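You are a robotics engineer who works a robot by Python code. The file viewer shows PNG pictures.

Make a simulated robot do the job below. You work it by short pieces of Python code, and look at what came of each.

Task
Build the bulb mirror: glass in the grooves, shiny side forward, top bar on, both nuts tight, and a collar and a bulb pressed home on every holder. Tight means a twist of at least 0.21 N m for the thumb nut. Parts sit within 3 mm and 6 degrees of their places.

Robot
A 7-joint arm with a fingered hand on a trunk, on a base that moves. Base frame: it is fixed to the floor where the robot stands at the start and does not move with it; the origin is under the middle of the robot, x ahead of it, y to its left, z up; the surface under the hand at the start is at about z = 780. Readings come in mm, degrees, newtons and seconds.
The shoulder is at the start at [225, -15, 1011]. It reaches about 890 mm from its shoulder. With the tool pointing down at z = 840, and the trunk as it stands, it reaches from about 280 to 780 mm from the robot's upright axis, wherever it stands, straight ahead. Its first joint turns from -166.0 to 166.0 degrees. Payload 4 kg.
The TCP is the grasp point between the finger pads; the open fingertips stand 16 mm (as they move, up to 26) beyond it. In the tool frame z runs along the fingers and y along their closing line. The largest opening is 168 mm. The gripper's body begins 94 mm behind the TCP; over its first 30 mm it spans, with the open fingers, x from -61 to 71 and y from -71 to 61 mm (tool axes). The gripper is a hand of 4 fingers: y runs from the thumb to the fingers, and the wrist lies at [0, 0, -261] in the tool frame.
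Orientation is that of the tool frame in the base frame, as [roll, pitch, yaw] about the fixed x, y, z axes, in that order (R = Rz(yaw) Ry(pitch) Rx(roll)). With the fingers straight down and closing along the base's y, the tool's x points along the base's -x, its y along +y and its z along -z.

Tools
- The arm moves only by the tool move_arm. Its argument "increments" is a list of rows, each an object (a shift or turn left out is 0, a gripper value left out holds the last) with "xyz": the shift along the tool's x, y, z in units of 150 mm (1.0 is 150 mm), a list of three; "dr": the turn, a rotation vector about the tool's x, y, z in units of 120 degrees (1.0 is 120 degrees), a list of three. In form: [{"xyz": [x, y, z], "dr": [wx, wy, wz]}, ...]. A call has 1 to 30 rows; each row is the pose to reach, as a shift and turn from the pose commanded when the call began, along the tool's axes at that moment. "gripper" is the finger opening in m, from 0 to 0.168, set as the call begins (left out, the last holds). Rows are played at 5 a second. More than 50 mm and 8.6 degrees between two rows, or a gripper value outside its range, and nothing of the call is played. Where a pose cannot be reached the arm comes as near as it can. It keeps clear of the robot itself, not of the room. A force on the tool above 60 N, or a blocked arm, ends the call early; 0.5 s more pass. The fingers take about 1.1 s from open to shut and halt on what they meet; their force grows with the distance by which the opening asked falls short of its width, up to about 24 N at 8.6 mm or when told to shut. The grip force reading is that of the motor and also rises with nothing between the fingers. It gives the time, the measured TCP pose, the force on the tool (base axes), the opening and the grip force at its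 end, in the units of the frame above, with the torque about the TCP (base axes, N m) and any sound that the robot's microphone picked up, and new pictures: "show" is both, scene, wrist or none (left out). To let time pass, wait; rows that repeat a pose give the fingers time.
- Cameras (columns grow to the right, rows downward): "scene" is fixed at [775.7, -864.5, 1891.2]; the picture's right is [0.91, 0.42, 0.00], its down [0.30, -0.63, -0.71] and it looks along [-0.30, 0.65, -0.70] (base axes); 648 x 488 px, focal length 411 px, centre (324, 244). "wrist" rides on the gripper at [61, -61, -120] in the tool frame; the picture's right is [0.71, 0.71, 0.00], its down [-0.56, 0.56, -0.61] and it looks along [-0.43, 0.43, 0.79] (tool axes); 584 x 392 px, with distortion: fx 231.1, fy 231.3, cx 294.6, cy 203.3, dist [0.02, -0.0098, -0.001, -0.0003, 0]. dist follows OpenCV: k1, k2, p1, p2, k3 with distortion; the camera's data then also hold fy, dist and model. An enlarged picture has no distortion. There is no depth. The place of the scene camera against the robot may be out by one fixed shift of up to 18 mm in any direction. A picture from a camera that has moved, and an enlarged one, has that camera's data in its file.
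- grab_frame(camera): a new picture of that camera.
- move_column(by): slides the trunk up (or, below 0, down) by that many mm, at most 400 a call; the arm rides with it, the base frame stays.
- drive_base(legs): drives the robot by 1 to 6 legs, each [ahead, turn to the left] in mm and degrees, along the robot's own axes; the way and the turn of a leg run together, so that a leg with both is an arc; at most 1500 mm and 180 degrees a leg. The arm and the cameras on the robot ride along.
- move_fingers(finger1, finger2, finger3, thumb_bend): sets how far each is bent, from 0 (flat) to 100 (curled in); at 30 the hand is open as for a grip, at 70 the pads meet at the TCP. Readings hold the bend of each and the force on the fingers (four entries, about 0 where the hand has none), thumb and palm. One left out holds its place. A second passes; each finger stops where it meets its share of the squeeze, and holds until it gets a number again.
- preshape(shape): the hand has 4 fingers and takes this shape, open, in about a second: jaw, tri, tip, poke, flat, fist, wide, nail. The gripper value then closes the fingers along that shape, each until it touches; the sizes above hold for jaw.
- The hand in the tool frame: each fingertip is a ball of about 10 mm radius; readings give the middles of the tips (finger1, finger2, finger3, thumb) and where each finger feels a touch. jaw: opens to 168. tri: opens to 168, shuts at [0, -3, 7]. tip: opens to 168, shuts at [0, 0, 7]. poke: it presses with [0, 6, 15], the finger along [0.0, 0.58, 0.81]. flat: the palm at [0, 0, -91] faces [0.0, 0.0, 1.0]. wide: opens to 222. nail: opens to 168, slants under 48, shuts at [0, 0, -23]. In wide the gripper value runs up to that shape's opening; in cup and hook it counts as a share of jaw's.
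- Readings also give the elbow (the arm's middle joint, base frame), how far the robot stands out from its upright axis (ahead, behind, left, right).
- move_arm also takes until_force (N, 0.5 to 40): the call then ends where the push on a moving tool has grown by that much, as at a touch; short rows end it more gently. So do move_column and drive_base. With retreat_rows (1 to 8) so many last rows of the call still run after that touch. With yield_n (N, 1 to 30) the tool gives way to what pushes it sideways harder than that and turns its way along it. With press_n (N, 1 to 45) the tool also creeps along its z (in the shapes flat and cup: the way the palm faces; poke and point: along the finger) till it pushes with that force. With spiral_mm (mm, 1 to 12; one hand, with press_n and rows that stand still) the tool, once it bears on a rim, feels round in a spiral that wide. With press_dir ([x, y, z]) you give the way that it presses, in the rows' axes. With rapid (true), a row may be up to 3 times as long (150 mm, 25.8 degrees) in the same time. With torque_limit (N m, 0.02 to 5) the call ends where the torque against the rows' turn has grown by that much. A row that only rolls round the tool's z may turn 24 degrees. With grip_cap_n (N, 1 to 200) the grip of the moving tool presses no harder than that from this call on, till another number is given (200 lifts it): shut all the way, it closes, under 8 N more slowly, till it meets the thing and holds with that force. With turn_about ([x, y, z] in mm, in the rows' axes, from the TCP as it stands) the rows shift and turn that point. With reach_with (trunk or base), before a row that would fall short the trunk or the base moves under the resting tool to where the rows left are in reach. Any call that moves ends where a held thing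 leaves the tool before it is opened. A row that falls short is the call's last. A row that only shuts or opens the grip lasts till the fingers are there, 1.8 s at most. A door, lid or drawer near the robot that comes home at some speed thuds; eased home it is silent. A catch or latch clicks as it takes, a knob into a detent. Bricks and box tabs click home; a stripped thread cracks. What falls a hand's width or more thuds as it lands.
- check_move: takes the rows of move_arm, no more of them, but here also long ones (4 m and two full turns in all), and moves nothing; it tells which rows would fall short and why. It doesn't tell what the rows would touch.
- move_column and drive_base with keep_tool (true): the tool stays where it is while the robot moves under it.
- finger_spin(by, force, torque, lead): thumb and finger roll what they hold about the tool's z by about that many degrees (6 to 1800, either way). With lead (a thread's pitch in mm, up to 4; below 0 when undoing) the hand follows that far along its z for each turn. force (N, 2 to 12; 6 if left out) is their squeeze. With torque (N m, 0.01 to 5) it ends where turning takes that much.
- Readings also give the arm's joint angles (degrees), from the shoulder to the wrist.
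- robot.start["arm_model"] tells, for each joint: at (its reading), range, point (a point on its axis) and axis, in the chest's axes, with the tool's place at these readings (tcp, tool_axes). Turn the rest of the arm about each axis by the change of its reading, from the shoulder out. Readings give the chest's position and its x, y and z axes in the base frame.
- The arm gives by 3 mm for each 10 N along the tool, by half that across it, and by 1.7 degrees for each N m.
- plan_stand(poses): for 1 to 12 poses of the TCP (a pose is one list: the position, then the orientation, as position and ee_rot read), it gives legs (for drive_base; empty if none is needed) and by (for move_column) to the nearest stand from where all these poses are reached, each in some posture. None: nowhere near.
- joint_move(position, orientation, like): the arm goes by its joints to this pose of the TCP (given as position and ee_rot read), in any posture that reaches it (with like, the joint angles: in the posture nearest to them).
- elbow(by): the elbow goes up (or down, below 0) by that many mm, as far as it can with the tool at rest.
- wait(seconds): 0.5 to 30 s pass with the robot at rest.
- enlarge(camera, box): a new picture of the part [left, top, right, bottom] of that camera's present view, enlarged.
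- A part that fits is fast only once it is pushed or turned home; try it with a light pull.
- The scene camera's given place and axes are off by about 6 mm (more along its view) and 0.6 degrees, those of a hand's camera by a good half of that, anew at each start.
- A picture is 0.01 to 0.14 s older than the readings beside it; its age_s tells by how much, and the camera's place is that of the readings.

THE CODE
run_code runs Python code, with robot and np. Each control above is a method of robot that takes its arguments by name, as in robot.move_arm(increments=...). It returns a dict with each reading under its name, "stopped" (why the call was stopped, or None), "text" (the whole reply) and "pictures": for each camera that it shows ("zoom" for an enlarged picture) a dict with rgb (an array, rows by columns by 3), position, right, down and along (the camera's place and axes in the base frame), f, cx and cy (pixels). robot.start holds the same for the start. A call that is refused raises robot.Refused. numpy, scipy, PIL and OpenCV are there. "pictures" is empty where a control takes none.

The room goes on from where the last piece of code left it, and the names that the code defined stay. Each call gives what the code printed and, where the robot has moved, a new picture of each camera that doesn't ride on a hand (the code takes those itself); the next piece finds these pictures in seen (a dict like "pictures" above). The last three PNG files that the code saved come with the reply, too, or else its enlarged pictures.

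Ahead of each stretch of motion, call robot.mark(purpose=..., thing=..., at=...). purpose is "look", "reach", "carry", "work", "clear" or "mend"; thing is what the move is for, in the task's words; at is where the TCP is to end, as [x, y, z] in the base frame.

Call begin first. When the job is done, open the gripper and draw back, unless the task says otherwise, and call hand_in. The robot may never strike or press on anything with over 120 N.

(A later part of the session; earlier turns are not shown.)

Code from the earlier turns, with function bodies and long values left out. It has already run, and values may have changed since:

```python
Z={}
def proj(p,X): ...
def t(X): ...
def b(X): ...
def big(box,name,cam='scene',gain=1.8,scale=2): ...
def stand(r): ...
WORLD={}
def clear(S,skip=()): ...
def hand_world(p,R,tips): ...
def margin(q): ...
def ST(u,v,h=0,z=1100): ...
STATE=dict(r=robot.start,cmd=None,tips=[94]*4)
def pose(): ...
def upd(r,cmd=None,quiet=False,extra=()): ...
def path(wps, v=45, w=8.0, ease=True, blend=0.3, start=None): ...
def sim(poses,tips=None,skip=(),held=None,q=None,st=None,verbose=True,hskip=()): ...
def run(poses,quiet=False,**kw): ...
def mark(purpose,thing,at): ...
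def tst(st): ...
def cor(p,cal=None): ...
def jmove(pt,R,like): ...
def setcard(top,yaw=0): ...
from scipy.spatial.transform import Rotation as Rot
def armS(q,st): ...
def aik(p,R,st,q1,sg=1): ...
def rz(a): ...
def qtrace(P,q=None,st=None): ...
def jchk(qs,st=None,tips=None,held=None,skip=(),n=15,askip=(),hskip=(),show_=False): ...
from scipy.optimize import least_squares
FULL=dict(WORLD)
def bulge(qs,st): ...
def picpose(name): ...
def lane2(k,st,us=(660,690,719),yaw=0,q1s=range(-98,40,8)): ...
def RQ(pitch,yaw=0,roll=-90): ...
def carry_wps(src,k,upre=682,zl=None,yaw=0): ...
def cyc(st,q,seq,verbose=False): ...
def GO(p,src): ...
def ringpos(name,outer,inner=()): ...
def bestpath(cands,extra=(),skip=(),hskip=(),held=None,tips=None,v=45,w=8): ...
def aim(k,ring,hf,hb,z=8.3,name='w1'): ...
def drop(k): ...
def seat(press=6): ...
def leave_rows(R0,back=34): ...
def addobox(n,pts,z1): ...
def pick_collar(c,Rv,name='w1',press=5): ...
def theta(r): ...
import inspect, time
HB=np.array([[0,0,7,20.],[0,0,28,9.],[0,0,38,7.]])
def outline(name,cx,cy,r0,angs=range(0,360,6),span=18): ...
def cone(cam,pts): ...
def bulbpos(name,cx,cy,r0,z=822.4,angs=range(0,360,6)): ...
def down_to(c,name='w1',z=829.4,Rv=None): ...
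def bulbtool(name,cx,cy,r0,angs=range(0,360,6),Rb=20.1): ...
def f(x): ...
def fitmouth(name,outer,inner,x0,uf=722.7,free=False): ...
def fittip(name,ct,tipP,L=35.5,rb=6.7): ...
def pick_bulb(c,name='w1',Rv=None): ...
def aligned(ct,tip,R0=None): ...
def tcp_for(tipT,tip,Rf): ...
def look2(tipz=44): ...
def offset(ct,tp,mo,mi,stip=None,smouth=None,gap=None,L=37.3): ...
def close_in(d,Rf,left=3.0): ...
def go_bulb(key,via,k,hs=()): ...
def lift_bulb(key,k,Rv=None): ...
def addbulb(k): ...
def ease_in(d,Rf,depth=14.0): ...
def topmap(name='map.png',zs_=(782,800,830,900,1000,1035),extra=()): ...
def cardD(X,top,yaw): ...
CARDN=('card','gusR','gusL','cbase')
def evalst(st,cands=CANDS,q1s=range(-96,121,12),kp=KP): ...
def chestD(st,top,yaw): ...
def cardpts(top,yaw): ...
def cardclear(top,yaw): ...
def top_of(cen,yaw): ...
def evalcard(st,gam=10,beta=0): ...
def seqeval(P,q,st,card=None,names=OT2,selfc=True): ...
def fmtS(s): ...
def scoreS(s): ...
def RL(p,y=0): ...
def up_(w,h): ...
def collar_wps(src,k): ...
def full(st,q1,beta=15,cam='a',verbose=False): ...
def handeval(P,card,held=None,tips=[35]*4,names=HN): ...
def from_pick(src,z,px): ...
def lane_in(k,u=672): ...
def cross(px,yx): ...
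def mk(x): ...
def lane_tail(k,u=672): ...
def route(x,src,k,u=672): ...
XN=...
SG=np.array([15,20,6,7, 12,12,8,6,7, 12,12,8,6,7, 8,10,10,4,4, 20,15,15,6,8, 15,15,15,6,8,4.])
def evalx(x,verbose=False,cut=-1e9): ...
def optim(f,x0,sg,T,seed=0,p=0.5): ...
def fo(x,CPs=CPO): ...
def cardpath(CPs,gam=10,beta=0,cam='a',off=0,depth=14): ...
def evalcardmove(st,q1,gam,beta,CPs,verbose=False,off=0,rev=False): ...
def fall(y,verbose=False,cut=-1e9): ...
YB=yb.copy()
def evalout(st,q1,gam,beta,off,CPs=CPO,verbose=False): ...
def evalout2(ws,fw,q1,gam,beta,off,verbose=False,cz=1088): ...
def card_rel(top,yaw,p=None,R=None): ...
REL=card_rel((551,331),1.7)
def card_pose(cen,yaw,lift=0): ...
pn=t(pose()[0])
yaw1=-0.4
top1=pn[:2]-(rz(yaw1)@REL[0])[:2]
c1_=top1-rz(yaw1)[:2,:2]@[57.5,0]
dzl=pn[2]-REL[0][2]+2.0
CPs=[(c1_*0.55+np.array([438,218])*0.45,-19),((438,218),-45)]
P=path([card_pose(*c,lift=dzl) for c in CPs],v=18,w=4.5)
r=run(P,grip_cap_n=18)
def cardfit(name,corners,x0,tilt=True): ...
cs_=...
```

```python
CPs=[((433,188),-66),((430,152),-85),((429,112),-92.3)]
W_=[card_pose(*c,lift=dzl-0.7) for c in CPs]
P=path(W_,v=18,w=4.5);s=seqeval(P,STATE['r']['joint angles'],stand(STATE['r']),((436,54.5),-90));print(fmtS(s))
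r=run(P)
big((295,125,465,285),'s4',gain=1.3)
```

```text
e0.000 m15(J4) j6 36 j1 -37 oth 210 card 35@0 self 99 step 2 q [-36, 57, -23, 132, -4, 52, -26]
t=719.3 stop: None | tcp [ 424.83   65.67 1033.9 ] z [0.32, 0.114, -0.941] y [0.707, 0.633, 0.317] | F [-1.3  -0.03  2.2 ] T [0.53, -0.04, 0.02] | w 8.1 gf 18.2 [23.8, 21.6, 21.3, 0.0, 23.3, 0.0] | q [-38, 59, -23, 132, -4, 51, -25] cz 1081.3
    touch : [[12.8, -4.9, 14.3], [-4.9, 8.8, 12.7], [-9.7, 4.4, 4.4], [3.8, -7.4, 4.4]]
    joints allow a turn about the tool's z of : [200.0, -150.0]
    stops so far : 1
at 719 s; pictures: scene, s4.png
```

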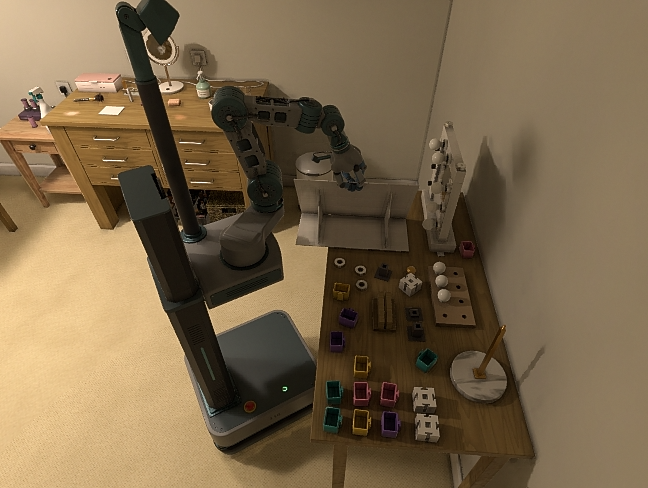

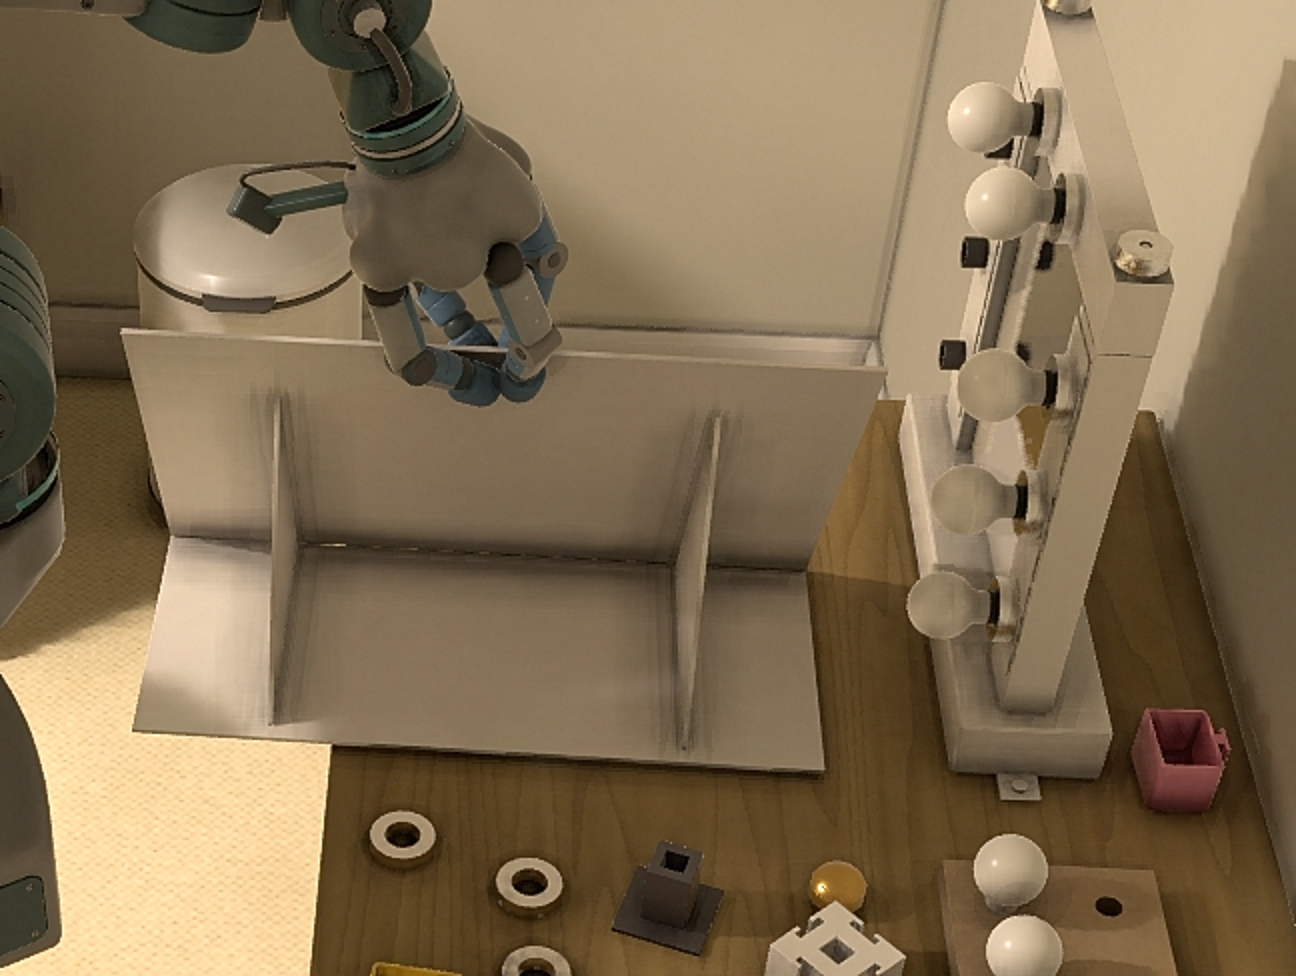

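```python
cs_=[((40,-211,783),(133,730)),((40,211,783),(823,770)),((0,211,1042),(886,370)),((0,-211,1042),(121,331)),((-150,-211,783),(171,537)),((-150,211,783),(807,571))]
print(cardfit('s4',cs_,[436,55,-90]));xc,_=cardfit('s4',cs_,[436,55,-90],False);print(xc,_)
CB=((xc[0],xc[1]),xc[2]);setcard(*CB);FULL.update({n:WORLD[n] for n in CARDN})
stw=stand(STATE['r']);qn=np.array(STATE['r']['joint angles']);p0=t(pose()[0]);R0=pose()[1];dz_=t(R0[:,2])
STATE['tips']=[34]*4
for back in (0,10,20,30,40,50): print(back,clear(hand_world(b(p0-back*dz_),R0,[34]*4))[0],end=' ')
print()
RES=[]
for u2 in (400,440,480):
  for v2 in (-50,-90):
    for y2 in (-80,-60):
      for u3,v3,z3 in ((400,-85,950),(430,-100,960),(385,-75,930)):
        W_=[(p0-48*dz_,R0),((u2,v2,1070),RQ(84,y2)),((u3,v3,z3),RQ(90,-20)),((383.4,-69,862),RQ(90)),((383.4,-69,836),RQ(90))]
        P=path(W_);s=seqeval(P+[(b(np.array([383.4,-69,798])),RQ(90))],qn,stw,CB);h_=handeval(P[3:],CB,None,names=['BR3','y1','sp3'])
        RES.append((round(min(scoreS(s),h_[0][0]*1.5)-0.3*len(P),1),len(P),(u2,v2,y2,u3,v3,z3),fmtS(s),h_[0],W_))
RES.sort(key=lambda o:-o[0])
for o in RES[:5]:print(o[:5])
```

```text
(array([426.2,  62.5, -91. ,  -2.6,   0.5,  -0.1]), array([-1.4, -3.3,  2.3, -2. ,  0.4,  0.8, -0.7,  2. ,  0. ,  0.9, -0.7,  1.6]))
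[425.7  54.  -91.   -0.    0.   -0. ] [-0.3 -3.9  1.5 -3.   0.9 10.7 -3.3 12.   0.8 -9.2  0.8 -9. ]
0 (5.0, 'card', 27) 10 (3.4, 'card', 27) 20 (1.9, 'card', 37) 30 (3.0, 'card', 37) 40 (9.7, 'card', 37) 50 (17.8, 'card', 37) 
(np.float64(-5.1), 17, (400, -50, -80, 400, -85, 950), 'e0.000 m0(J4) j6 13 j1 -37 oth 165 card 19@14 self 87 step 17 q [-27, 72, 17, 146, 0, 17, -147]', (37, 'card', 0))
(np.float64(-5.1), 17, (400, -50, -80, 430, -100, 960), 'e0.000 m0(J4) j6 13 j1 -37 oth 165 card 19@14 self 87 step 17 q [-27, 72, 17, 146, 0, 17, -147]', (37, 'card', 0))
(np.float64(-5.1), 17, (400, -50, -80, 385, -75, 930), 'e0.000 m0(J4) j6 13 j1 -37 oth 165 card 19@14 self 83 step 17 q [-27, 72, 17, 146, 0, 17, -147]', (33, 'card', 5))
(np.float64(-5.1), 17, (400, -50, -60, 400, -85, 950), 'e0.000 m0(J4) j6 14 j1 -37 oth 165 card 19@14 self 87 step 14 q [-27, 72, 17, 146, 0, 17, -147]', (19, 'card', 0))
(np.float64(-5.1), 17, (400, -50, -60, 430, -100, 960), 'e0.000 m0(J4) j6 14 j1 -37 oth 165 card 19@14 self 87 step 14 q [-27, 72, 17, 146, 0, 17, -147]', (19, 'card', 0))
at 719 s; pictures: none, as the robot has not moved
```

```python
CB=((426,52),-91);setcard(*CB);FULL.update({n:WORLD[n] for n in CARDN})
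pa=p0+[0,-9,-1.5]-62*dz_;qa=qtrace([(b(pa),R0)])[0][-1];print(pa,np.round(qa))
for pb in [(390,-75,1080),(388,-72,1000),(385,-70,900)]:
  for q1 in (-62,-72,-80):
    qb=aik(b(np.array(pb,float)),RQ(90),stw,q1,1)
    if qb is None: continue
    Q,e=qtrace([(b(np.array([383.4,-69,z_])),RQ(90)) for z_ in (880,836,798)],qb,stw)
    print(pb,np.round(qb).astype(int).tolist(),jchk([qa,qb],tips=[34]*4),np.round(Q[-1]).astype(int).tolist())
```

```text
[ 405.01   49.62 1090.72] [-35.  62. -31. 126. -11.  65. -24.]
(390, -75, 1080) [-62, 107, 2, 95, 0, 83, -148] {'arm': (36.0, 'card', 4, np.float64(0.07)), 'hand': (26.6, 'card', 7, np.float64(0.14)), 'held': (1000000000.0,), 'self': 78} [-68, 111, 31, 119, 0, 30, -146]
(390, -75, 1080) [-72, 116, 8, 88, 0, 84, -146] {'arm': (37.4, 'card', 4, np.float64(0.07)), 'hand': (28.8, 'card', 7, np.float64(0.14)), 'held': (1000000000.0,), 'self': 78} [-80, 121, 35, 110, 0, 34, -144]
(390, -75, 1080) [-80, 122, 13, 82, 0, 85, -144] {'arm': (38.5, 'card', 4, np.float64(0.07)), 'hand': (30.9, 'card', 7, np.float64(0.14)), 'held': (1000000000.0,), 'self': 79} [-89, 128, 39, 104, 0, 38, -141]
(388, -72, 1000) [-62, 107, 4, 109, 0, 67, -147] {'arm': (36.0, 'card', 4, np.float64(0.07)), 'hand': (9.1, 'card', 17, np.float64(0.43)), 'held': (1000000000.0,), 'self': 79} [-63, 108, 29, 122, 0, 29, -147]
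(388, -72, 1000) [-72, 115, 10, 102, 0, 68, -146] {'arm': (37.4, 'card', 4, np.float64(0.07)), 'hand': (8.8, 'card', 17, np.float64(0.5)), 'held': (1000000000.0,), 'self': 79} [-74, 117, 33, 114, 0, 33, -145]
(388, -72, 1000) [-80, 122, 14, 97, 0, 69, -144] {'arm': (38.5, 'card', 4, np.float64(0.07)), 'hand': (8.6, 'card', 17, np.float64(0.5)), 'held': (1000000000.0,), 'self': 79} [-83, 124, 37, 108, 0, 36, -143]
(385, -70, 900) [-62, 107, 13, 120, 0, 47, -147] {'arm': (36.0, 'card', 4, np.float64(0.07)), 'hand': (-15.6, 'card', 13, np.float64(0.57)), 'held': (1000000000.0,), 'self': 81} [-62, 106, 29, 123, 0, 28, -147]
(385, -70, 900) [-72, 115, 18, 113, 0, 49, -145] {'arm': (37.4, 'card', 4, np.float64(0.07)), 'hand': (-11.9, 'card', 17, np.float64(0.36)), 'held': (1000000000.0,), 'self': 81} [-72, 115, 33, 116, 0, 32, -145]
(385, -70, 900) [-80, 121, 22, 107, 0, 51, -144] {'arm': (38.5, 'card', 4, np.float64(0.07)), 'hand': (-12.9, 'card', 16, np.float64(0.43)), 'held': (1000000000.0,), 'self': 81} [-80, 121, 36, 110, 0, 35, -143]
at 719 s; pictures: none, as the robot has not moved
```

```python
def evalx(x,verbose=False,cut=-1e9):
    d=dict(zip(XN,x));st=stw.copy();st[3]=1086;card=CB
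    q=aik(b(np.array([719,304.3,878.])),RL(0),st,d['q1'],1)
    if q is None: return -500
    sc=[];n=0
    P0=path(route(x,(383.4,-69),'L1')[::-1][:-2],start=(b(np.array([719,304.3,878.])),RL(0)),ease=False,v=45,w=9)
    s0=seqeval(P0,q,st,card);h0=handeval(P0,card,HB,names=['BR3','BT1','BT2','bar']);sc+=[scoreS(s0),h0[0][0]*1.2];n+=1.5*len(P0)
    if verbose: print('trunk',len(P0),fmtS(s0),h0[:2])
    if min(sc)<cut: return min(sc)-30
    for src,z in (((724.9,-104),829),((383.4,-69),798),((724.4,-224),829),((462.6,-167.5),798)):
        W_=route(x,src,'L1')[:2][::-1]+[((*src,z),RL(90))]
        P=path(W_,start=P0[-1],ease=False,v=45,w=9);s=seqeval(P,s0['q'],st,card);h_=handeval(P[:-2],card,HB,names=['BR3','BR2','BR1','BT1','postR']);sc+=[scoreS(s),h_[0][0]*1.2];n+=len(P)/2.5
        if verbose: print(src,len(P),fmtS(s),h_[:2])
        if min(sc)<cut: return min(sc)-30
    pen=0.08*sum(abs(d[k]) for k in ('x1y','x2y','ly','cy','by'))+0.3*(max(0,d['x1p']-d['cp'])+max(0,d['x1p']-d['bp'])+max(0,d['x2p']-d['x1p']))
    sc=np.minimum(sc,40);return sc.min()+0.1*sc.mean()-0.5*n-pen
xb=YB[:30].copy();fb=evalx(xb,True);print(fb);sg=SG.copy();sg[:3]=0;sg[-1]=0;rng=np.random.default_rng(3);t0=time.time();it=0
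while time.time()-t0<170:
    x=xb+sg*rng.normal(size=30)*(rng.random(30)<0.2)*rng.choice([0.5,1,1.5]);f_=evalx(x,cut=26);it+=1
    if f_>fb: xb,fb=x,f_
XW=xb.copy();print(it,fb,dict(zip(XN,np.round(xb).astype(int).tolist())));evalx(xb,True)
```

```text
trunk 15 e0.000 m22(J5) j6 45 j1 -79 oth 43 card 15@0 self 143 step 13 q [-56, 81, 15, 83, 17, 44, -131] [(30, 'card', 9), (35, 'BT2', 6)]
(724.9, -104) 9 e0.000 m31(J7) j6 18 j1 -51 oth 73 card 20@5 self 224 step 9 q [-10, 48, 63, 50, 0, 66, -140] [(48, 'card', 1), (71, 'BR3', 0)]
(383.4, -69) 12 e0.000 m20(J7) j6 49 j1 -61 oth 165 card 56@4 self 138 step 8 q [-61, 106, 30, 123, 0, 27, -147] [(36, 'card', 1), (65, 'BR3', 0)]
(724.4, -224) 10 e0.000 m20(J7) j6 18 j1 -51 oth 165 card 20@5 self 226 step 8 q [-1, 50, 64, 48, 0, 67, -151] [(48, 'card', 1), (71, 'BR3', 0)]
(462.6, -167.5) 11 e0.000 m12(J7) j6 45 j1 -55 oth 138 card 45@9 self 173 step 6 q [-46, 103, 38, 106, 0, 36, -160] [(34, 'card', 1), (65, 'BR3', 0)]
-4.972315297725914
2315 -4.972315297725914 {'u': 30, 'v': -200, 'h': 33, 'q1': -48, 'x1u': 628, 'x1v': -9, 'x1z': 1122, 'x1p': 52, 'x1y': -12, 'x2u': 578, 'x2v': 26, 'x2z': 1135, 'x2p': 28, 'x2y': -2, 'lu': 626, 'lv': 283, 'lz': 1060, 'lp': 13, 'ly': -9, 'cu': 604, 'cv': -123, 'cz': 916, 'cp': 65, 'cy': 5, 'bu': 624, 'bv': -117, 'bz': 994, 'bp': 79, 'by': -24, 'Bv': 58}
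trunk 15 e0.000 m22(J5) j6 45 j1 -79 oth 43 card 15@0 self 143 step 13 q [-56, 81, 15, 83, 17, 44, -131] [(30, 'card', 9), (35, 'BT2', 6)]
(724.9, -104) 9 e0.000 m31(J7) j6 18 j1 -51 oth 73 card 20@5 self 224 step 9 q [-10, 48, 63, 50, 0, 66, -140] [(48, 'card', 1), (71, 'BR3', 0)]
(383.4, -69) 12 e0.000 m20(J7) j6 49 j1 -61 oth 165 card 56@4 self 138 step 8 q [-61, 106, 30, 123, 0, 27, -147] [(36, 'card', 1), (65, 'BR3', 0)]
(724.4, -224) 10 e0.000 m20(J7) j6 18 j1 -51 oth 165 card 20@5 self 226 step 8 q [-1, 50, 64, 48, 0, 67, -151] [(48, 'card', 1), (71, 'BR3', 0)]
(462.6, -167.5) 11 e0.000 m12(J7) j6 45 j1 -55 oth 138 card 45@9 self 173 step 6 q [-46, 103, 38, 106, 0, 36, -160] [(34, 'card', 1), (65, 'BR3', 0)]
at 719 s; pictures: none, as the robot has not moved
```

```python
for q1 in (-40,-48,-56,-64,-72,-80):
    st=stw.copy();st[3]=1086;o=[]
    for pt in ((719,304.3,878),(660,304.3,878),(719,304.3,958),(660,304.3,1038)):
        q=aik(b(np.array(pt,float)),RL(0),st,q1,1)
        o.append(None if q is None else (np.round(q[1:6]).astype(int).tolist(),clear(armS(q,st))[0]))
    print(q1,o)
t0=time.time();it=0
while time.time()-t0<200:
    cut=10+min(16,(time.time()-t0)/5) if fb>8 else 8
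    x=xb+sg*rng.normal(size=30)*(rng.random(30)<0.2)*rng.choice([0.5,1,1.5]);f_=evalx(x,cut=min(cut,fb+18));it+=1
    if f_>fb: xb,fb=x,f_
XW=xb.copy();print(it,fb,dict(zip(XN,np.round(xb).astype(int).tolist())));evalx(xb,True)
```

```text
-40 [([21, 93, 46, 62, -28], (-16.1, 'card', 7)), ([14, 87, 64, 74, -27], (2.5, 'card', 7)), ([21, 75, 64, 63, -28], (13.4, 'card', 7)), ([14, 55, 87, 70, -24], (37.4, 'card', 6))]
-48 [([32, 95, 38, 58, -27], (-11.8, 'card', 7)), ([25, 88, 60, 70, -28], (9.8, 'card', 7)), ([32, 77, 59, 59, -28], (14.5, 'card', 7)), ([25, 56, 84, 66, -26], (49.1, 'card', 6))]
-56 [([43, 102, 22, 52, -23], (-5.1, 'card', 8)), ([36, 90, 54, 66, -29], (18.3, 'card', 7)), ([42, 80, 51, 54, -27], (17.0, 'card', 7)), ([36, 58, 79, 62, -26], (62.7, 'card', 7))]
-64 [None, ([47, 93, 45, 61, -28], (28.7, 'card', 7)), ([53, 85, 39, 49, -24], (21.4, 'card', 7)), ([47, 61, 72, 59, -26], (67.7, 'card', 7))]
-72 [None, ([57, 99, 30, 55, -25], (15.7, 'card', 10)), None, ([57, 64, 64, 55, -25], (72.9, 'card', 7))]
-80 [None, None, None, ([66, 69, 53, 51, -22], (72.2, 'card', 8))]
620 5.702593368165743 {'u': 30, 'v': -200, 'h': 33, 'q1': -52, 'x1u': 622, 'x1v': 11, 'x1z': 1140, 'x1p': 56, 'x1y': 1, 'x2u': 580, 'x2v': 63, 'x2z': 1144, 'x2p': 40, 'x2y': 1, 'lu': 626, 'lv': 302, 'lz': 1049, 'lp': 15, 'ly': 1, 'cu': 580, 'cv': -190, 'cz': 952, 'cp': 77, 'cy': -1, 'bu': 643, 'bv': -75, 'bz': 989, 'bp': 94, 'by': -1, 'Bv': 58}
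trunk 13 e0.000 m23(J3) j6 34 j1 -87 oth 44 card 21@0 self 156 step 15 q [-62, 93, 20, 70, 1, 56, -135] [(34, 'card', 0), (40, 'BT2', 6)]
(724.9, -104) 9 e0.000 m28(J7) j6 3 j1 -55 oth 73 card 21@5 self 206 step 7 q [-16, 55, 69, 40, 0, 71, -141] [(39, 'BR3', 3), (42, 'card', 1)]
(383.4, -69) 14 e0.000 m16(J2) j6 34 j1 -76 oth 165 card 61@13 self 124 step 6 q [-77, 119, 35, 112, 0, 33, -144] [(58, 'card', 0), (76, 'BR3', 0)]
(724.4, -224) 10 e0.000 m19(J7) j6 4 j1 -55 oth 116 card 21@5 self 206 step 8 q [-6, 56, 69, 40, 0, 71, -152] [(41, 'BR3', 2), (43, 'card', 1)]
(462.6, -167.5) 11 e0.000 m13(J7) j6 34 j1 -61 oth 138 card 57@5 self 173 step 6 q [-60, 116, 44, 94, 0, 42, -158] [(58, 'card', 0), (77, 'BR3', 0)]
at 719 s; pictures: none, as the robot has not moved
```

```python
def bestlane(st,card,pt,R_):
    o=(-99,None)
    for q1 in range(-98,-20,4):
        q=aik(b(np.array(pt,float)),R_,st,q1,1)
        if q is None: continue
        S=armS(q,st);c_=(cardD(t(S[:,:3]),*card)-S[:,3]).min();m=min(margin(q)[:6].min(),q[3]-20)
        v_=min(c_,2.5*m)
        if v_>o[0]: o=(round(v_),q1)
    return o
for cz in (1086,1104):
  for card in (CB,((446,45),-91),((440,50),-80)):
    print(cz,card)
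    for v in (-200,-170,-140,-110):
        print('   v',v,[(u,h,bestlane(ST(u,v,h,cz),card,(720,304.3,878),RL(0))) for u in (20,60,100) for h in (33,48)])
```

```text
1086 ((426, 52), -91)
   v -200 [(20, 33, (-8, -50)), (20, 48, (2, -38)), (60, 33, (-8, -46)), (60, 48, (3, -50)), (100, 33, (-7, -62)), (100, 48, (0, -46))]
   v -170 [(20, 33, (19, -58)), (20, 48, (28, -42)), (60, 33, (15, -58)), (60, 48, (25, -54)), (100, 33, (12, -70)), (100, 48, (21, -54))]
   v -140 [(20, 33, (41, -62)), (20, 48, (50, -46)), (60, 33, (37, -66)), (60, 48, (47, -50)), (100, 33, (30, -78)), (100, 48, (40, -62))]
   v -110 [(20, 33, (62, -66)), (20, 48, (71, -50)), (60, 33, (58, -70)), (60, 48, (67, -54)), (100, 33, (50, -82)), (100, 48, (59, -66))]
1086 ((446, 45), -91)
   v -200 [(20, 33, (11, -50)), (20, 48, (21, -34)), (60, 33, (10, -62)), (60, 48, (19, -46)), (100, 33, (4, -74)), (100, 48, (14, -58))]
   v -170 [(20, 33, (36, -58)), (20, 48, (43, -42)), (60, 33, (33, -70)), (60, 48, (43, -54)), (100, 33, (24, -70)), (100, 48, (35, -54))]
   v -140 [(20, 33, (58, -62)), (20, 48, (65, -42)), (60, 33, (53, -74)), (60, 48, (62, -58)), (100, 33, (46, -74)), (100, 48, (55, -58))]
   v -110 [(20, 33, (75, -58)), (20, 48, (80, -42)), (60, 33, (72, -70)), (60, 48, (81, -54)), (100, 33, (65, -78)), (100, 48, (73, -66))]
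1086 ((440, 50), -80)
   v -200 [(20, 33, (25, -46)), (20, 48, (36, -30)), (60, 33, (28, -58)), (60, 48, (39, -46)), (100, 33, (24, -70)), (100, 48, (36, -54))]
   v -170 [(20, 33, (54, -54)), (20, 48, (62, -34)), (60, 33, (53, -62)), (60, 48, (63, -46)), (100, 33, (48, -74)), (100, 48, (58, -58))]
   v -140 [(20, 33, (74, -54)), (20, 48, (75, -38)), (60, 33, (71, -66)), (60, 48, (75, -50)), (100, 33, (66, -82)), (100, 48, (71, -66))]
   v -110 [(20, 33, (76, -58)), (20, 48, (77, -38)), (60, 33, (77, -70)), (60, 48, (76, -54)), (100, 33, (67, -90)), (100, 48, (69, -74))]
1104 ((426, 52), -91)
   v -200 [(20, 33, (-12, -46)), (20, 48, (-1, -30)), (60, 33, (-4, -42)), (60, 48, (4, -30)), (100, 33, (0, -58)), (100, 48, (5, -46))]
   v -170 [(20, 33, (18, -54)), (20, 48, (28, -38)), (60, 33, (18, -58)), (60, 48, (28, -42)), (100, 33, (15, -70)), (100, 48, (26, -54))]
   v -140 [(20, 33, (42, -58)), (20, 48, (52, -42)), (60, 33, (41, -62)), (60, 48, (51, -46)), (100, 33, (35, -74)), (100, 48, (45, -58))]
   v -110 [(20, 33, (65, -58)), (20, 48, (73, -38)), (60, 33, (62, -70)), (60, 48, (72, -50)), (100, 33, (53, -78)), (100, 48, (61, -66))]
1104 ((446, 45), -91)
   v -200 [(20, 33, (7, -46)), (20, 48, (17, -30)), (60, 33, (8, -58)), (60, 48, (19, -46)), (100, 33, (6, -58)), (100, 48, (16, -42))]
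   v -170 [(20, 33, (35, -54)), (20, 48, (42, -34)), (60, 33, (33, -66)), (60, 48, (43, -50)), (100, 33, (29, -66)), (100, 48, (39, -50))]
   v -140 [(20, 33, (57, -58)), (20, 48, (64, -38)), (60, 33, (54, -62)), (60, 48, (64, -50)), (100, 33, (49, -74)), (100, 48, (59, -58))]
   v -110 [(20, 33, (72, -54)), (20, 48, (73, -38)), (60, 33, (70, -66)), (60, 48, (74, -50)), (100, 33, (66, -78)), (100, 48, (71, -62))]
1104 ((440, 50), -80)
   v -200 [(20, 33, (24, -42)), (20, 48, (35, -26)), (60, 33, (31, -54)), (60, 48, (41, -38)), (100, 33, (29, -66)), (100, 48, (39, -50))]
   v -170 [(20, 33, (54, -46)), (20, 48, (60, -30)), (60, 33, (56, -62)), (60, 48, (63, -42)), (100, 33, (51, -74)), (100, 48, (59, -54))]
   v -140 [(20, 33, (66, -50)), (20, 48, (67, -34)), (60, 33, (65, -62)), (60, 48, (68, -46)), (100, 33, (62, -78)), (100, 48, (65, -62))]
   v -110 [(20, 33, (72, -54)), (20, 48, (73, -38)), (60, 33, (70, -66)), (60, 48, (74, -50)), (100, 33, (62, -86)), (100, 48, (64, -70))]
at 719 s; pictures: none, as the robot has not moved
```

```python
XN2=XN[:-1]+['Bv','Bu','By']
def mk(x):
    d=dict(zip(XN2,x))
    X1=((d['x1u'],d['x1v'],d['x1z']),RL(d['x1p'],d['x1y']));X2=((d['x2u'],d['x2v'],d['x2z']),RL(d['x2p'],d['x2y']))
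    LA=((d['lu'],d['lv'],d['lz']),RL(d['lp'],d['ly']))
    CM=((d['cu'],d['cv'],d['cz']),RL(d['cp'],d['cy']));BM=((d['bu'],d['bv'],d['bz']),RL(d['bp'],d['by']))
    return d,X1,X2,LA,CM,BM
def evalx(x,verbose=False,cut=-1e9):
    d=dict(zip(XN2,x));st=ST(d['u'],d['v'],d['h'],1088);card=((d['Bu'],d['Bv']),d['By'])
    cc=min(WORLD[k](cardpts(np.array(card[0]),card[1])).min() for k in ('BR3','BR2','BT1','c1','c2','sp3'))
    sc=[cc*1.5,chestD(st,*card)];n=0
    if min(sc)<cut: return min(sc)-40
    deep=(b(np.array([720,304.3,878.])),RL(0));q=aik(*deep,st,d['q1'],1)
    if q is None: return -500
    P0=[deep]+path(route(x,(383.4,-69),'L1')[::-1][:-2],start=deep,ease=False,v=45,w=9)
    s0=seqeval(P0,q,st,card);h0=handeval(P0,card,HB,names=['BR3','BT1','BT2','bar']);sc+=[scoreS(s0),h0[0][0]*1.2];n+=1.5*len(P0)
    if verbose: print('cardclear',round(cc),'chest',round(sc[1]),'trunk',len(P0),fmtS(s0),h0[:2])
    if min(sc)<cut: return min(sc)-35
    for src,z in (((724.9,-104),829),((383.4,-69),798),((724.4,-224),829),((462.6,-167.5),798)):
        W_=route(x,src,'L1')[:2][::-1]+[((*src,z),RL(90))]
        P=path(W_,start=P0[-1],ease=False,v=45,w=9);s=seqeval(P,s0['q'],st,card);h_=handeval(P,card,None,names=['BR3','BR2','BR1','BT1','postR']);sc+=[scoreS(s),h_[0][0]*1.2];n+=len(P)/2.5
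        if verbose: print(src,len(P),fmtS(s),h_[:2])
        if min(sc)<cut: return min(sc)-30
    pen=0.08*sum(abs(d[k]) for k in ('x1y','x2y','ly','cy','by'))+0.3*(max(0,d['x1p']-d['cp'])+max(0,d['x1p']-d['bp'])+max(0,d['x2p']-d['x1p'])+max(0,d['bp']-88))
    sc=np.minimum(sc,40);return sc.min()+0.1*sc.mean()-0.5*n-pen+20
def search(x0,sg,T,seed):
    rng=np.random.default_rng(seed);xb=x0.copy();fb=evalx(xb);t0=time.time();it=0
    while time.time()-t0<T:
        x=xb+sg*rng.normal(size=len(xb))*(rng.random(len(xb))<0.2)*rng.choice([0.5,1,1.5]);f_=evalx(x,cut=min(fb-3,22));it+=1
        if f_>fb: xb,fb=x,f_
    print(it,round(fb,1),dict(zip(XN2,np.round(xb).astype(int).tolist())));evalx(xb,True);return xb
ts=tst(stw);x0=np.r_[XW[:29],44,442,-84.];x0[:4]=[ts[0],ts[1],ts[2],-48];sg=np.r_[SG[:29],4,4,1.5];sgA=sg.copy();sgA[:3]=0
XA=search(x0,sgA,110,1)
x0=XA.copy();x0[:4]=[55,-178,42,-48];XB=search(x0,sg,110,2)
```

```text
518 28.9 {'u': 27, 'v': -200, 'h': 33, 'q1': -53, 'x1u': 609, 'x1v': -34, 'x1z': 1116, 'x1p': 57, 'x1y': -3, 'x2u': 593, 'x2v': 73, 'x2z': 1116, 'x2p': 56, 'x2y': 1, 'lu': 642, 'lv': 242, 'lz': 1020, 'lp': 16, 'ly': 0, 'cu': 583, 'cv': -189, 'cz': 964, 'cp': 74, 'cy': 1, 'bu': 648, 'bv': -127, 'bz': 992, 'bp': 86, 'by': -1, 'Bv': 53, 'Bu': 455, 'By': -86}
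cardclear 16 chest 140 trunk 13 e0.000 m18(J3) j6 38 j1 -88 oth 44 card 23@0 self 199 step 15 q [-66, 102, 20, 75, 0, 52, -135] [(22, 'card', 0), (36, 'BT1', 7)]
(724.9, -104) 8 e0.000 m28(J7) j6 12 j1 -57 oth 73 card 25@6 self 215 step 9 q [-16, 55, 69, 40, 0, 71, -141] [(72, 'postR', 6), (78, 'BR1', 7)]
(383.4, -69) 12 e0.000 m14(J2) j6 37 j1 -78 oth 165 card 55@11 self 133 step 7 q [-79, 120, 36, 111, 0, 33, -144] [(38, 'card', 11), (98, 'BR3', 0)]
(724.4, -224) 9 e0.000 m19(J7) j6 12 j1 -58 oth 162 card 23@6 self 215 step 8 q [-6, 56, 70, 38, 0, 72, -152] [(79, 'card', 0), (83, 'BR3', 0)]
(462.6, -167.5) 10 e0.000 m14(J7) j6 36 j1 -63 oth 138 card 88@4 self 171 step 6 q [-62, 117, 45, 92, 0, 42, -158] [(81, 'card', 0), (98, 'BR3', 0)]
683 30.1 {'u': 25, 'v': -192, 'h': 34, 'q1': -51, 'x1u': 568, 'x1v': 3, 'x1z': 1088, 'x1p': 56, 'x1y': 0, 'x2u': 615, 'x2v': 70, 'x2z': 1122, 'x2p': 51, 'x2y': -1, 'lu': 645, 'lv': 250, 'lz': 1033, 'lp': 12, 'ly': 0, 'cu': 536, 'cv': -142, 'cz': 988, 'cp': 72, 'cy': -2, 'bu': 683, 'bv': -147, 'bz': 934, 'bp': 77, 'by': -2, 'Bv': 58, 'Bu': 454, 'By': -87}
cardclear 16 chest 142 trunk 13 e0.000 m21(J3) j6 47 j1 -79 oth 43 card 24@0 self 175 step 15 q [-63, 97, 10, 94, -1, 42, -135] [(21, 'card', 0), (24, 'BT1', 8)]
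(724.9, -104) 9 e0.000 m28(J7) j6 17 j1 -57 oth 73 card 26@6 self 206 step 13 q [-9, 49, 65, 47, 0, 68, -141] [(37, 'card', 0), (62, 'BR3', 2)]
(383.4, -69) 11 e0.000 m22(J7) j6 43 j1 -64 oth 165 card 62@10 self 119 step 7 q [-64, 111, 32, 119, 0, 29, -148] [(44, 'card', 0), (101, 'BR3', 0)]
(724.4, -224) 9 e0.000 m19(J7) j6 16 j1 -57 oth 160 card 25@6 self 208 step 11 q [0, 51, 67, 44, 0, 69, -152] [(37, 'card', 0), (63, 'BR3', 2)]
(462.6, -167.5) 9 e0.000 m11(J7) j6 41 j1 -60 oth 138 card 79@7 self 182 step 6 q [-48, 108, 41, 101, 0, 38, -160] [(44, 'card', 0), (102, 'BR3', 0)]
at 719 s; pictures: none, as the robot has not moved
```

```python
def q1prof(st,card,pt,R_,q1s):
    o=[]
    for q1 in q1s:
        q=aik(b(np.array(pt,float)),R_,st,q1,1)
        if q is None: o.append('-');continue
        S=armS(q,st);d=cardD(t(S[:,:3]),*card)-S[:,3];o.append('%d/%d'%(d.min(),min(margin(q)[:6].min(),q[3]-20)))
    return ' '.join(o)
for card in (((450,50),-86),((448,46),-83)):
  print(card,cardclear(*card),[int((cardD(t(H[:,:3]),*card)-H[:,3]).min()) for H in (hand_world(b(np.array([u_,304.3,878])),RL(0),[35]*4) for u_ in (645,720))],int(min((cardD(t(H[:,:3]),*card)-H[:,3]).min() for H in [hand_world(b(np.array([383.4,-69,z_])),RL(90),[35]*4) for z_ in (798,850,900,950)])))
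  for cz in (1082,1104):
    st=stw.copy();st[3]=cz
    for nm,pt,R_ in [('L1',(720,304.3,878),RL(0)),('L1 p4',(720,304.3,878),RL(4)),('L1 y4',(720,304.3,878),RL(0,4)),('L1 y-4',(720,304.3,878),RL(0,-4)),('L1 692',(692,304.3,878),RL(0)),('L2',(720,304.3,958),RL(0))]:
        print('  ',cz,nm,q1prof(st,card,pt,R_,(-40,-46,-52,-58,-64,-70)))
    print('  ',cz,'b00',q1prof(st,card,(725,-104,829),RL(90),(-25,-15,-5,5,15,25)))
```

```text
((450, 50), -86) [(19, 'BR3'), (47, 'BR2')] [29, 25] 36
   1082 L1 7/21 13/21 20/13 - - -
   1082 L1 p4 13/24 19/27 24/22 29/12 - -
   1082 L1 y4 9/23 14/27 21/26 26/18 9/3 -
   1082 L1 y-4 2/11 - - - - -
   1082 L1 692 17/16 24/19 31/22 38/20 30/8 -
   1082 L2 29/21 33/24 38/27 43/29 48/19 -
   1082 b00 - 18/21 25/36 43/45 67/50 95/52
   1104 L1 10/18 15/11 - - - -
   1104 L1 p4 17/24 22/22 27/14 - - -
   1104 L1 y4 13/24 18/23 24/18 21/7 - -
   1104 L1 y-4 - - - - - -
   1104 L1 692 21/16 27/19 34/19 35/9 - -
   1104 L2 37/21 41/24 44/27 48/24 50/12 -
   1104 b00 - 31/21 38/36 54/45 76/50 102/52
((448, 46), -83) [(24, 'BR3'), (47, 'c1')] [29, 21] 27
   1082 L1 18/21 23/21 27/13 - - -
   1082 L1 p4 23/24 29/27 33/22 37/12 - -
   1082 L1 y4 20/23 25/27 29/26 34/18 20/3 -
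   1082 L1 y-4 12/11 - - - - -
   1082 L1 692 26/16 33/19 39/22 44/20 41/8 -
   1082 L2 30/21 43/24 47/27 51/29 55/19 -
   1082 b00 - 9/21 13/36 30/45 53/50 80/52
   1104 L1 21/18 25/11 - - - -
   1104 L1 p4 29/24 32/22 36/14 - - -
   1104 L1 y4 24/24 28/23 32/18 33/7 - -
   1104 L1 y-4 - - - - - -
   1104 L1 692 32/16 37/19 42/19 47/9 - -
   1104 L2 41/21 50/24 53/27 56/24 59/12 -
   1104 b00 - 22/21 27/36 41/45 63/50 88/52
at 719 s; pictures: none, as the robot has not moved
```

```python
yw=-83.3;cen=np.array([448,45.])-rz(yw)[:2,:2]@[57.5,0]
W_=[card_pose(cen,yw,lift=dzl-2.2)]
mark('carry','card in front of the holders',W_[0][0])
r=run(path(W_,v=9,w=3),grip_cap_n=7)
big((295,125,465,285),'s4',gain=1.3)
```

```text
t=721.0 stop: None | tcp [ 448.54   54.93 1030.2 ] z [0.287, 0.149, -0.946] y [0.599, 0.743, 0.298] | F [0.39 0.17 1.5 ] T [0.42, 0.07, -0.21] | w 7.5 gf 7.5 [20.8, 5.9, 13.6, 0.0, 11.9, 0.0] | q [-31, 59, -20, 130, -12, 52, -35] cz 1081.3
    touch : [[13.4, -5.7, 15.2], [-3.6, 6.8, 10.1], [-11.3, 5.8, 2.5], [3.7, -7.2, 3.4]]
    joints allow a turn about the tool's z of : [210.0, -140.0]
    stops so far : 1
at 721 s; pictures: scene, s4.png
```

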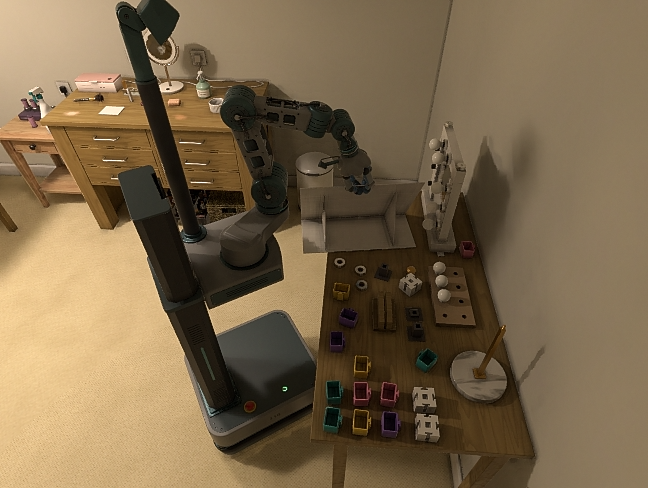

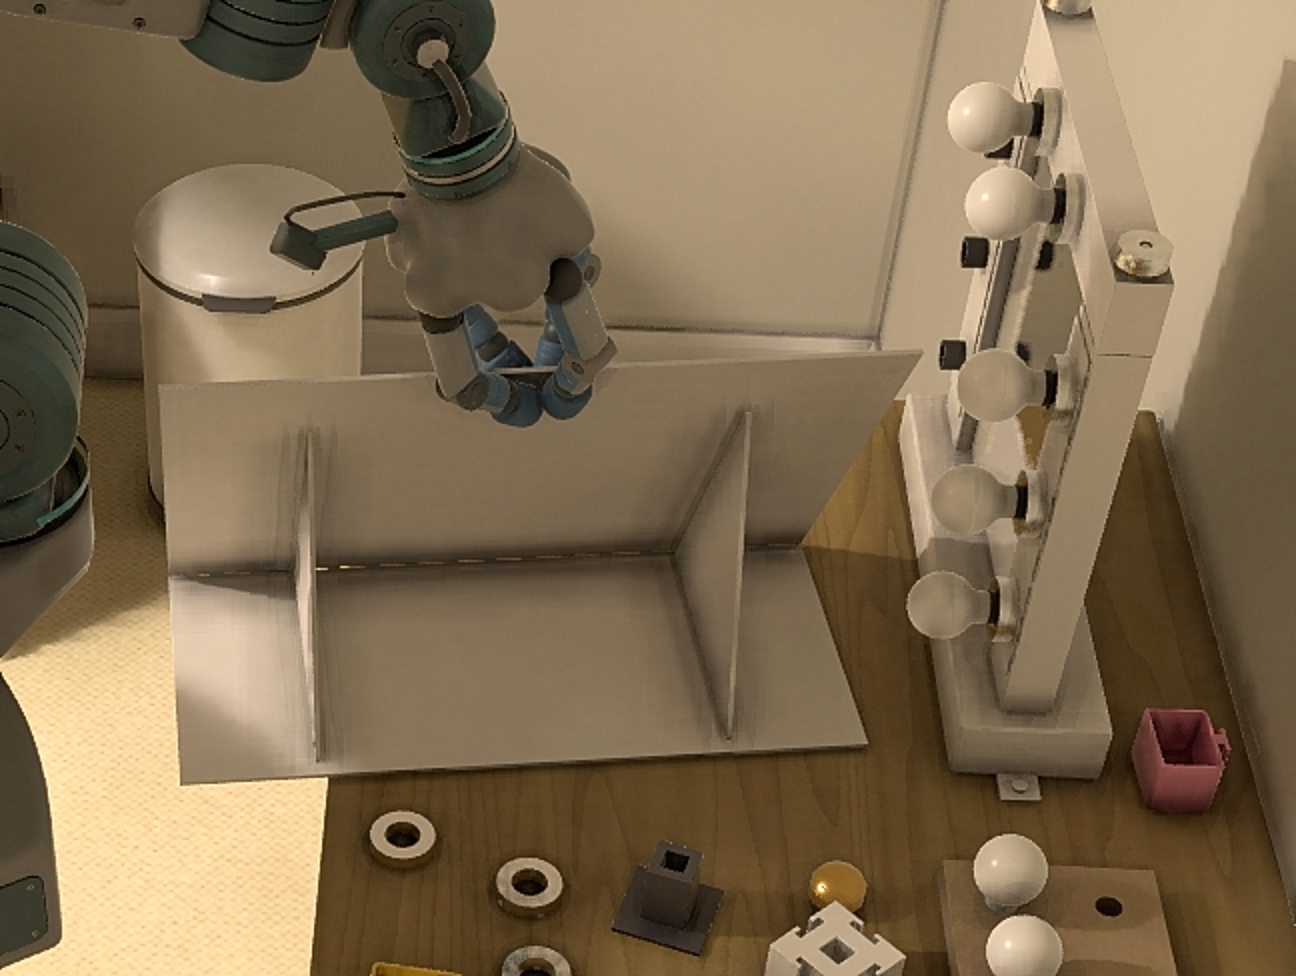

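```python
cs_=[((40,-211,783),(180,783)),((40,211,783),(867,743)),((0,211,1042),(922,351)),((0,-211,1042),(160,387)),((-150,-211,783),(170,576)),((-150,211,783),(802,547))]
xc,res=cardfit('s4',cs_,[448,50,-85]);print(xc,res)
top=xc[:2]+rz(xc[2])[:2,:2]@[-np.radians(xc[3])*260,0];print(top)
CB=(tuple(top),xc[2]);setcard(*CB);FULL.update({n:WORLD[n] for n in CARDN});print(cardclear(*CB))
p0=t(pose()[0]);R0=pose()[1];dz_=t(R0[:,2]);nb=rz(xc[2])@[1,0,0]
for sh in (0,4,8): print(sh,[clear(hand_world(b(p0+nb*sh-back*dz_),R0,[36]*4))[0][0] for back in (0,10,20,30,40,50,62)])
pa=p0+nb*5-62*dz_;qa=qtrace([(b(pa),R0)])[0][-1];print(pa,np.round(qa))
for pb in [(390,-85,1080),(395,-95,1060)]:
  for q1 in (-62,-70):
    qb=aik(b(np.array(pb,float)),RQ(90),stw,q1,1)
    P=path([((384,-72,900),RQ(90)),((383.4,-69,836),RQ(90))],start=(b(np.array(pb,float)),RQ(90)))+[(b(np.array([383.4,-69,798])),RQ(90))];s=seqeval(P,qb,stw,CB)
    print(pb,np.round(qb).astype(int).tolist(),jchk([qa,qb],tips=[34]*4),bulge([qa,qb],stw),fmtS(s),handeval(P,CB,None,names=['y1','sp3'])[0])
```

```text
[450.8  50.9 -81.7  -1.4  -2.1  -0.2] [-0.3 -3.5  2.3 -0.9  0.6  1.5 -0.9  0.6 -1.3  2.3 -0.5 -0.3]
[451.72  44.61]
[(23, 'BR3'), (43, 'c1')]
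0 [8.5, 6.0, 5.6, 4.2, 8.8, 16.3, 25.9]
4 [5.6, 9.5, 9.1, 8.2, 12.1, 18.9, 28.4]
8 [2.1, 6.0, 9.9, 12.2, 15.6, 21.8, 30.8]
[ 431.5    40.74 1088.88] [-28.  61. -27. 123. -22.  65. -30.]
(390, -85, 1080) [-62, 109, 3, 95, 0, 83, -149] {'arm': (32.3, 'card', 4, np.float64(0.07)), 'hand': (24.3, 'card', 7, np.float64(0.14)), 'held': (1000000000.0,), 'self': 104} (10, 0) e0.000 m21(J2) j6 10 j1 -69 oth 165 card 43@8 self 123 step 7 q [-69, 113, 32, 118, 0, 31, -146] (23, 'card', 8)
(390, -85, 1080) [-70, 116, 7, 89, 0, 84, -148] {'arm': (33.6, 'card', 4, np.float64(0.07)), 'hand': (26.0, 'card', 7, np.float64(0.14)), 'held': (1000000000.0,), 'self': 106} (11, 0) e0.000 m14(J2) j6 9 j1 -78 oth 165 card 43@8 self 123 step 7 q [-78, 120, 35, 111, 0, 34, -144] (23, 'card', 8)
(395, -95, 1060) [-62, 110, 4, 97, 0, 79, -151] {'arm': (32.3, 'card', 4, np.float64(0.07)), 'hand': (22.1, 'card', 7, np.float64(0.14)), 'held': (1000000000.0,), 'self': 104} (11, 0) e0.000 m21(J2) j6 14 j1 -69 oth 165 card 43@7 self 123 step 8 q [-69, 113, 32, 117, 0, 31, -146] (23, 'card', 7)
(395, -95, 1060) [-70, 117, 9, 91, 0, 80, -149] {'arm': (33.6, 'card', 4, np.float64(0.07)), 'hand': (23.8, 'card', 7, np.float64(0.14)), 'held': (1000000000.0,), 'self': 106} (11, 0) e0.000 m14(J2) j6 13 j1 -78 oth 165 card 43@7 self 123 step 7 q [-78, 120, 35, 111, 0, 34, -144] (23, 'card', 7)
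at 721 s; pictures: none, as the robot has not moved
```

```python
mark('clear','card in front of the holders',pa)
P=[(b(p0+nb*1.5),R0),(b(p0+nb*3.5-3*dz_),R0)]+path([(pa,R0)],start=(b(p0+nb*3.5-3*dz_),R0),v=25)
r=run(P,gripper=0.048);STATE['tips']=[34]*4;print(r.get('heard'))
big((295,125,465,285),'s4',gain=1.3)
qb=aik(b(np.array([392,-88,1072.])),RQ(90),stand(r),-62,1);print(np.round(qb),jchk([r['joint angles'],qb]))
```

```text
t=722.8 stop: None | tcp [ 429.45   40.85 1089.9 ] z [0.289, 0.14, -0.947] y [0.592, 0.751, 0.291] | F [-0.48 -1.21 -0.5 ] T [-0.0, -0.01, 0.0] | w 49.1 gf 0.1 [0.0, 0.1, 0.0, 0.1, 0.0, 0.0] | q [-28, 61, -28, 124, -20, 66, -31] cz 1081.3
    joints allow a turn about the tool's z of : [200.0, -140.0]
    stops so far : 1
None
[ -62.  109.    3.   96.   -0.   81. -150.] {'arm': (33.5, 'card', 4, np.float64(0.07)), 'hand': (23.9, 'card', 7, np.float64(0.14)), 'held': (1000000000.0,), 'self': 104}
at 723 s; pictures: scene, s4.png
```

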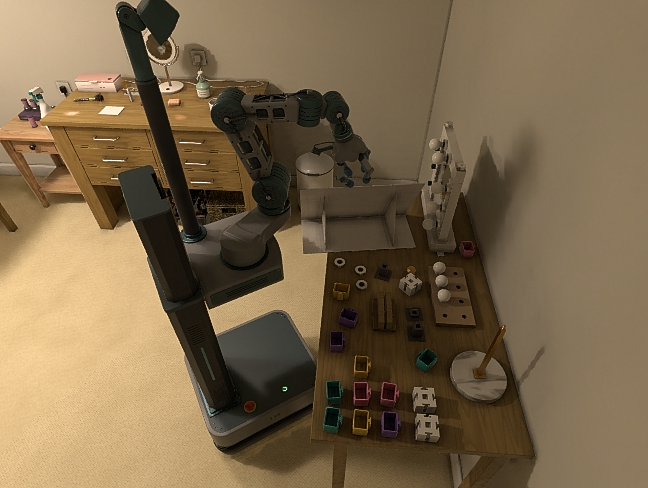

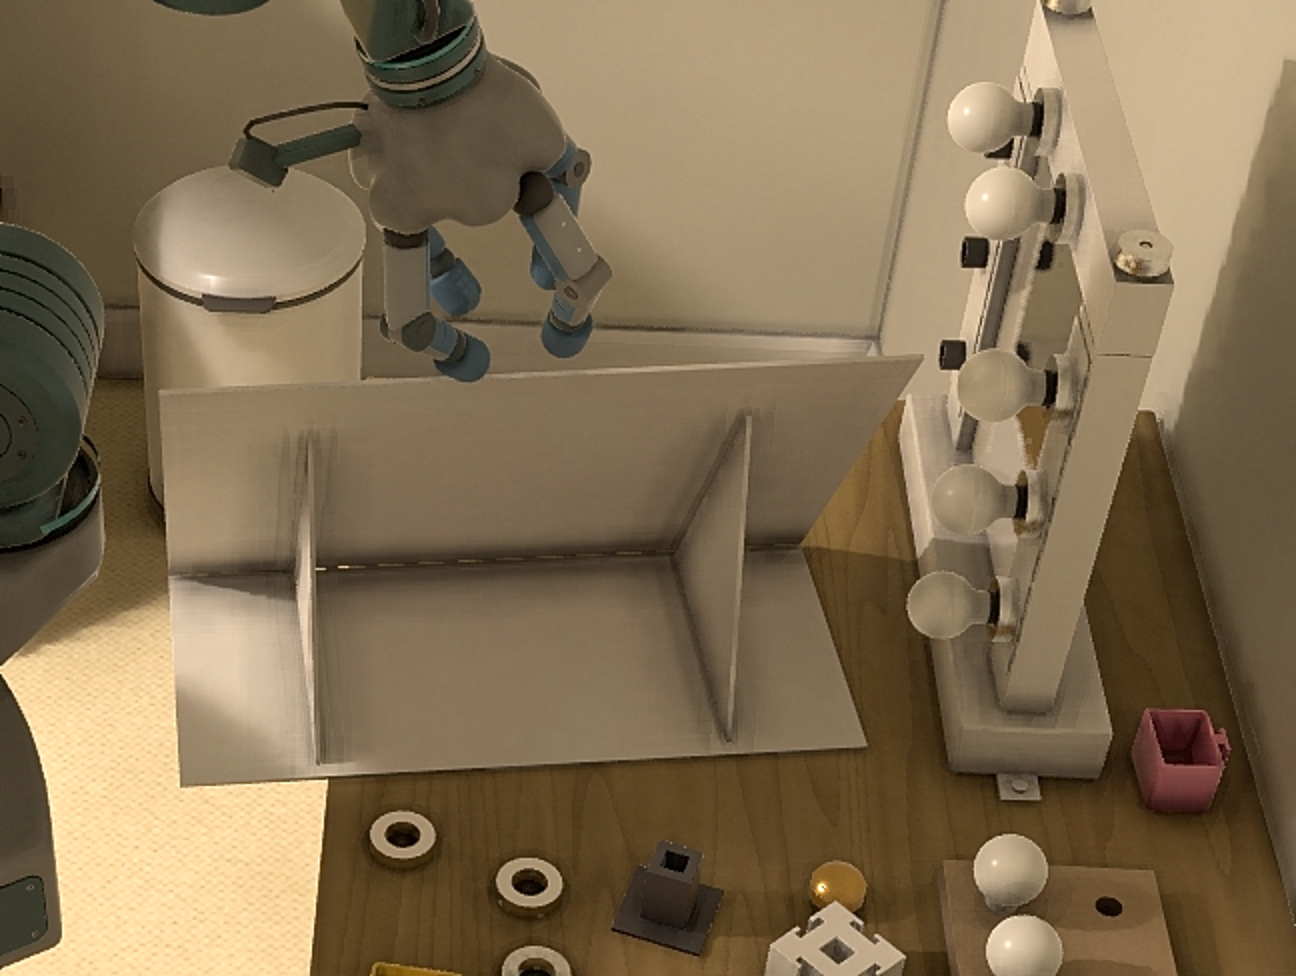

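```python
cs_=[((40,-211,783),(180,785)),((40,211,783),(867,745)),((0,211,1042),(923,356)),((0,-211,1042),(160,393)),((-150,-211,783),(170,576)),((-150,211,783),(802,547))]
xc,res=cardfit('s4',cs_,[448,50,-85]);print(xc,res);xc,res=cardfit('s4',cs_,[448,50,-85],False);print(xc,res)
CB=((xc[0],xc[1]),xc[2]);setcard(*CB);FULL.update({n:WORLD[n] for n in CARDN})
qb=aik(b(np.array([392,-88,1085.])),RQ(90),stand(STATE['r']),-62,1);print(np.round(qb),jchk([STATE['r']['joint angles'],qb]))
mark('reach','collar',(383.4,-69,798))
r=jmove((392,-88,1085),RQ(90),qb)
P=path([((385,-74,900),RQ(90)),((383.4,-69,860),RQ(90)),((383.4,-69,836),RQ(90))]);s=sim(P+[(b(np.array([383.4,-69,798])),RQ(90))],hskip=('c1','table'))
```

```text
[451.2  47.4 -81.7  -0.8  -3.   -0.2] [-0.3 -2.9  2.1 -0.7  0.6  1.5 -0.9  0.1 -1.4  2.3 -0.2 -0.6]
[450.6  41.2 -81.8  -0.   -0.   -0. ] [-1.2 -2.4  3.1 -1.   2.2  3.1 -3.3  3.1 -1.9 -0.7  1.5 -4.5]
[ -62.  109.    3.   93.   -0.   84. -150.] {'arm': (32.1, 'card', 4, np.float64(0.07)), 'hand': (25.8, 'card', 7, np.float64(0.14)), 'held': (1000000000.0,), 'self': 104}
t=725.6 stop: None | tcp [ 393.52  -89.13 1084.  ] z [0.001, 0.004, -1.0] y [-0.706, 0.708, 0.002] | F [-0.13 -0.06 -0.5 ] T [-0.0, -0.01, -0.02] | w 49.1 gf 0.1 [0.0, 0.0, 0.0, 0.1, 0.0, 0.0] | q [-25, 74, -20, 116, -1, 83, -150] cz 1084.5
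    stops so far : 1
sim rows 9 err 0.0001 margin 0 arm (17.9, 'card', 4, 0) hand (18.7, 'c2', 36, 8) held  q [-27, 71, 17, 147, 0, 16, -147]
at 726 s; pictures: scene
```

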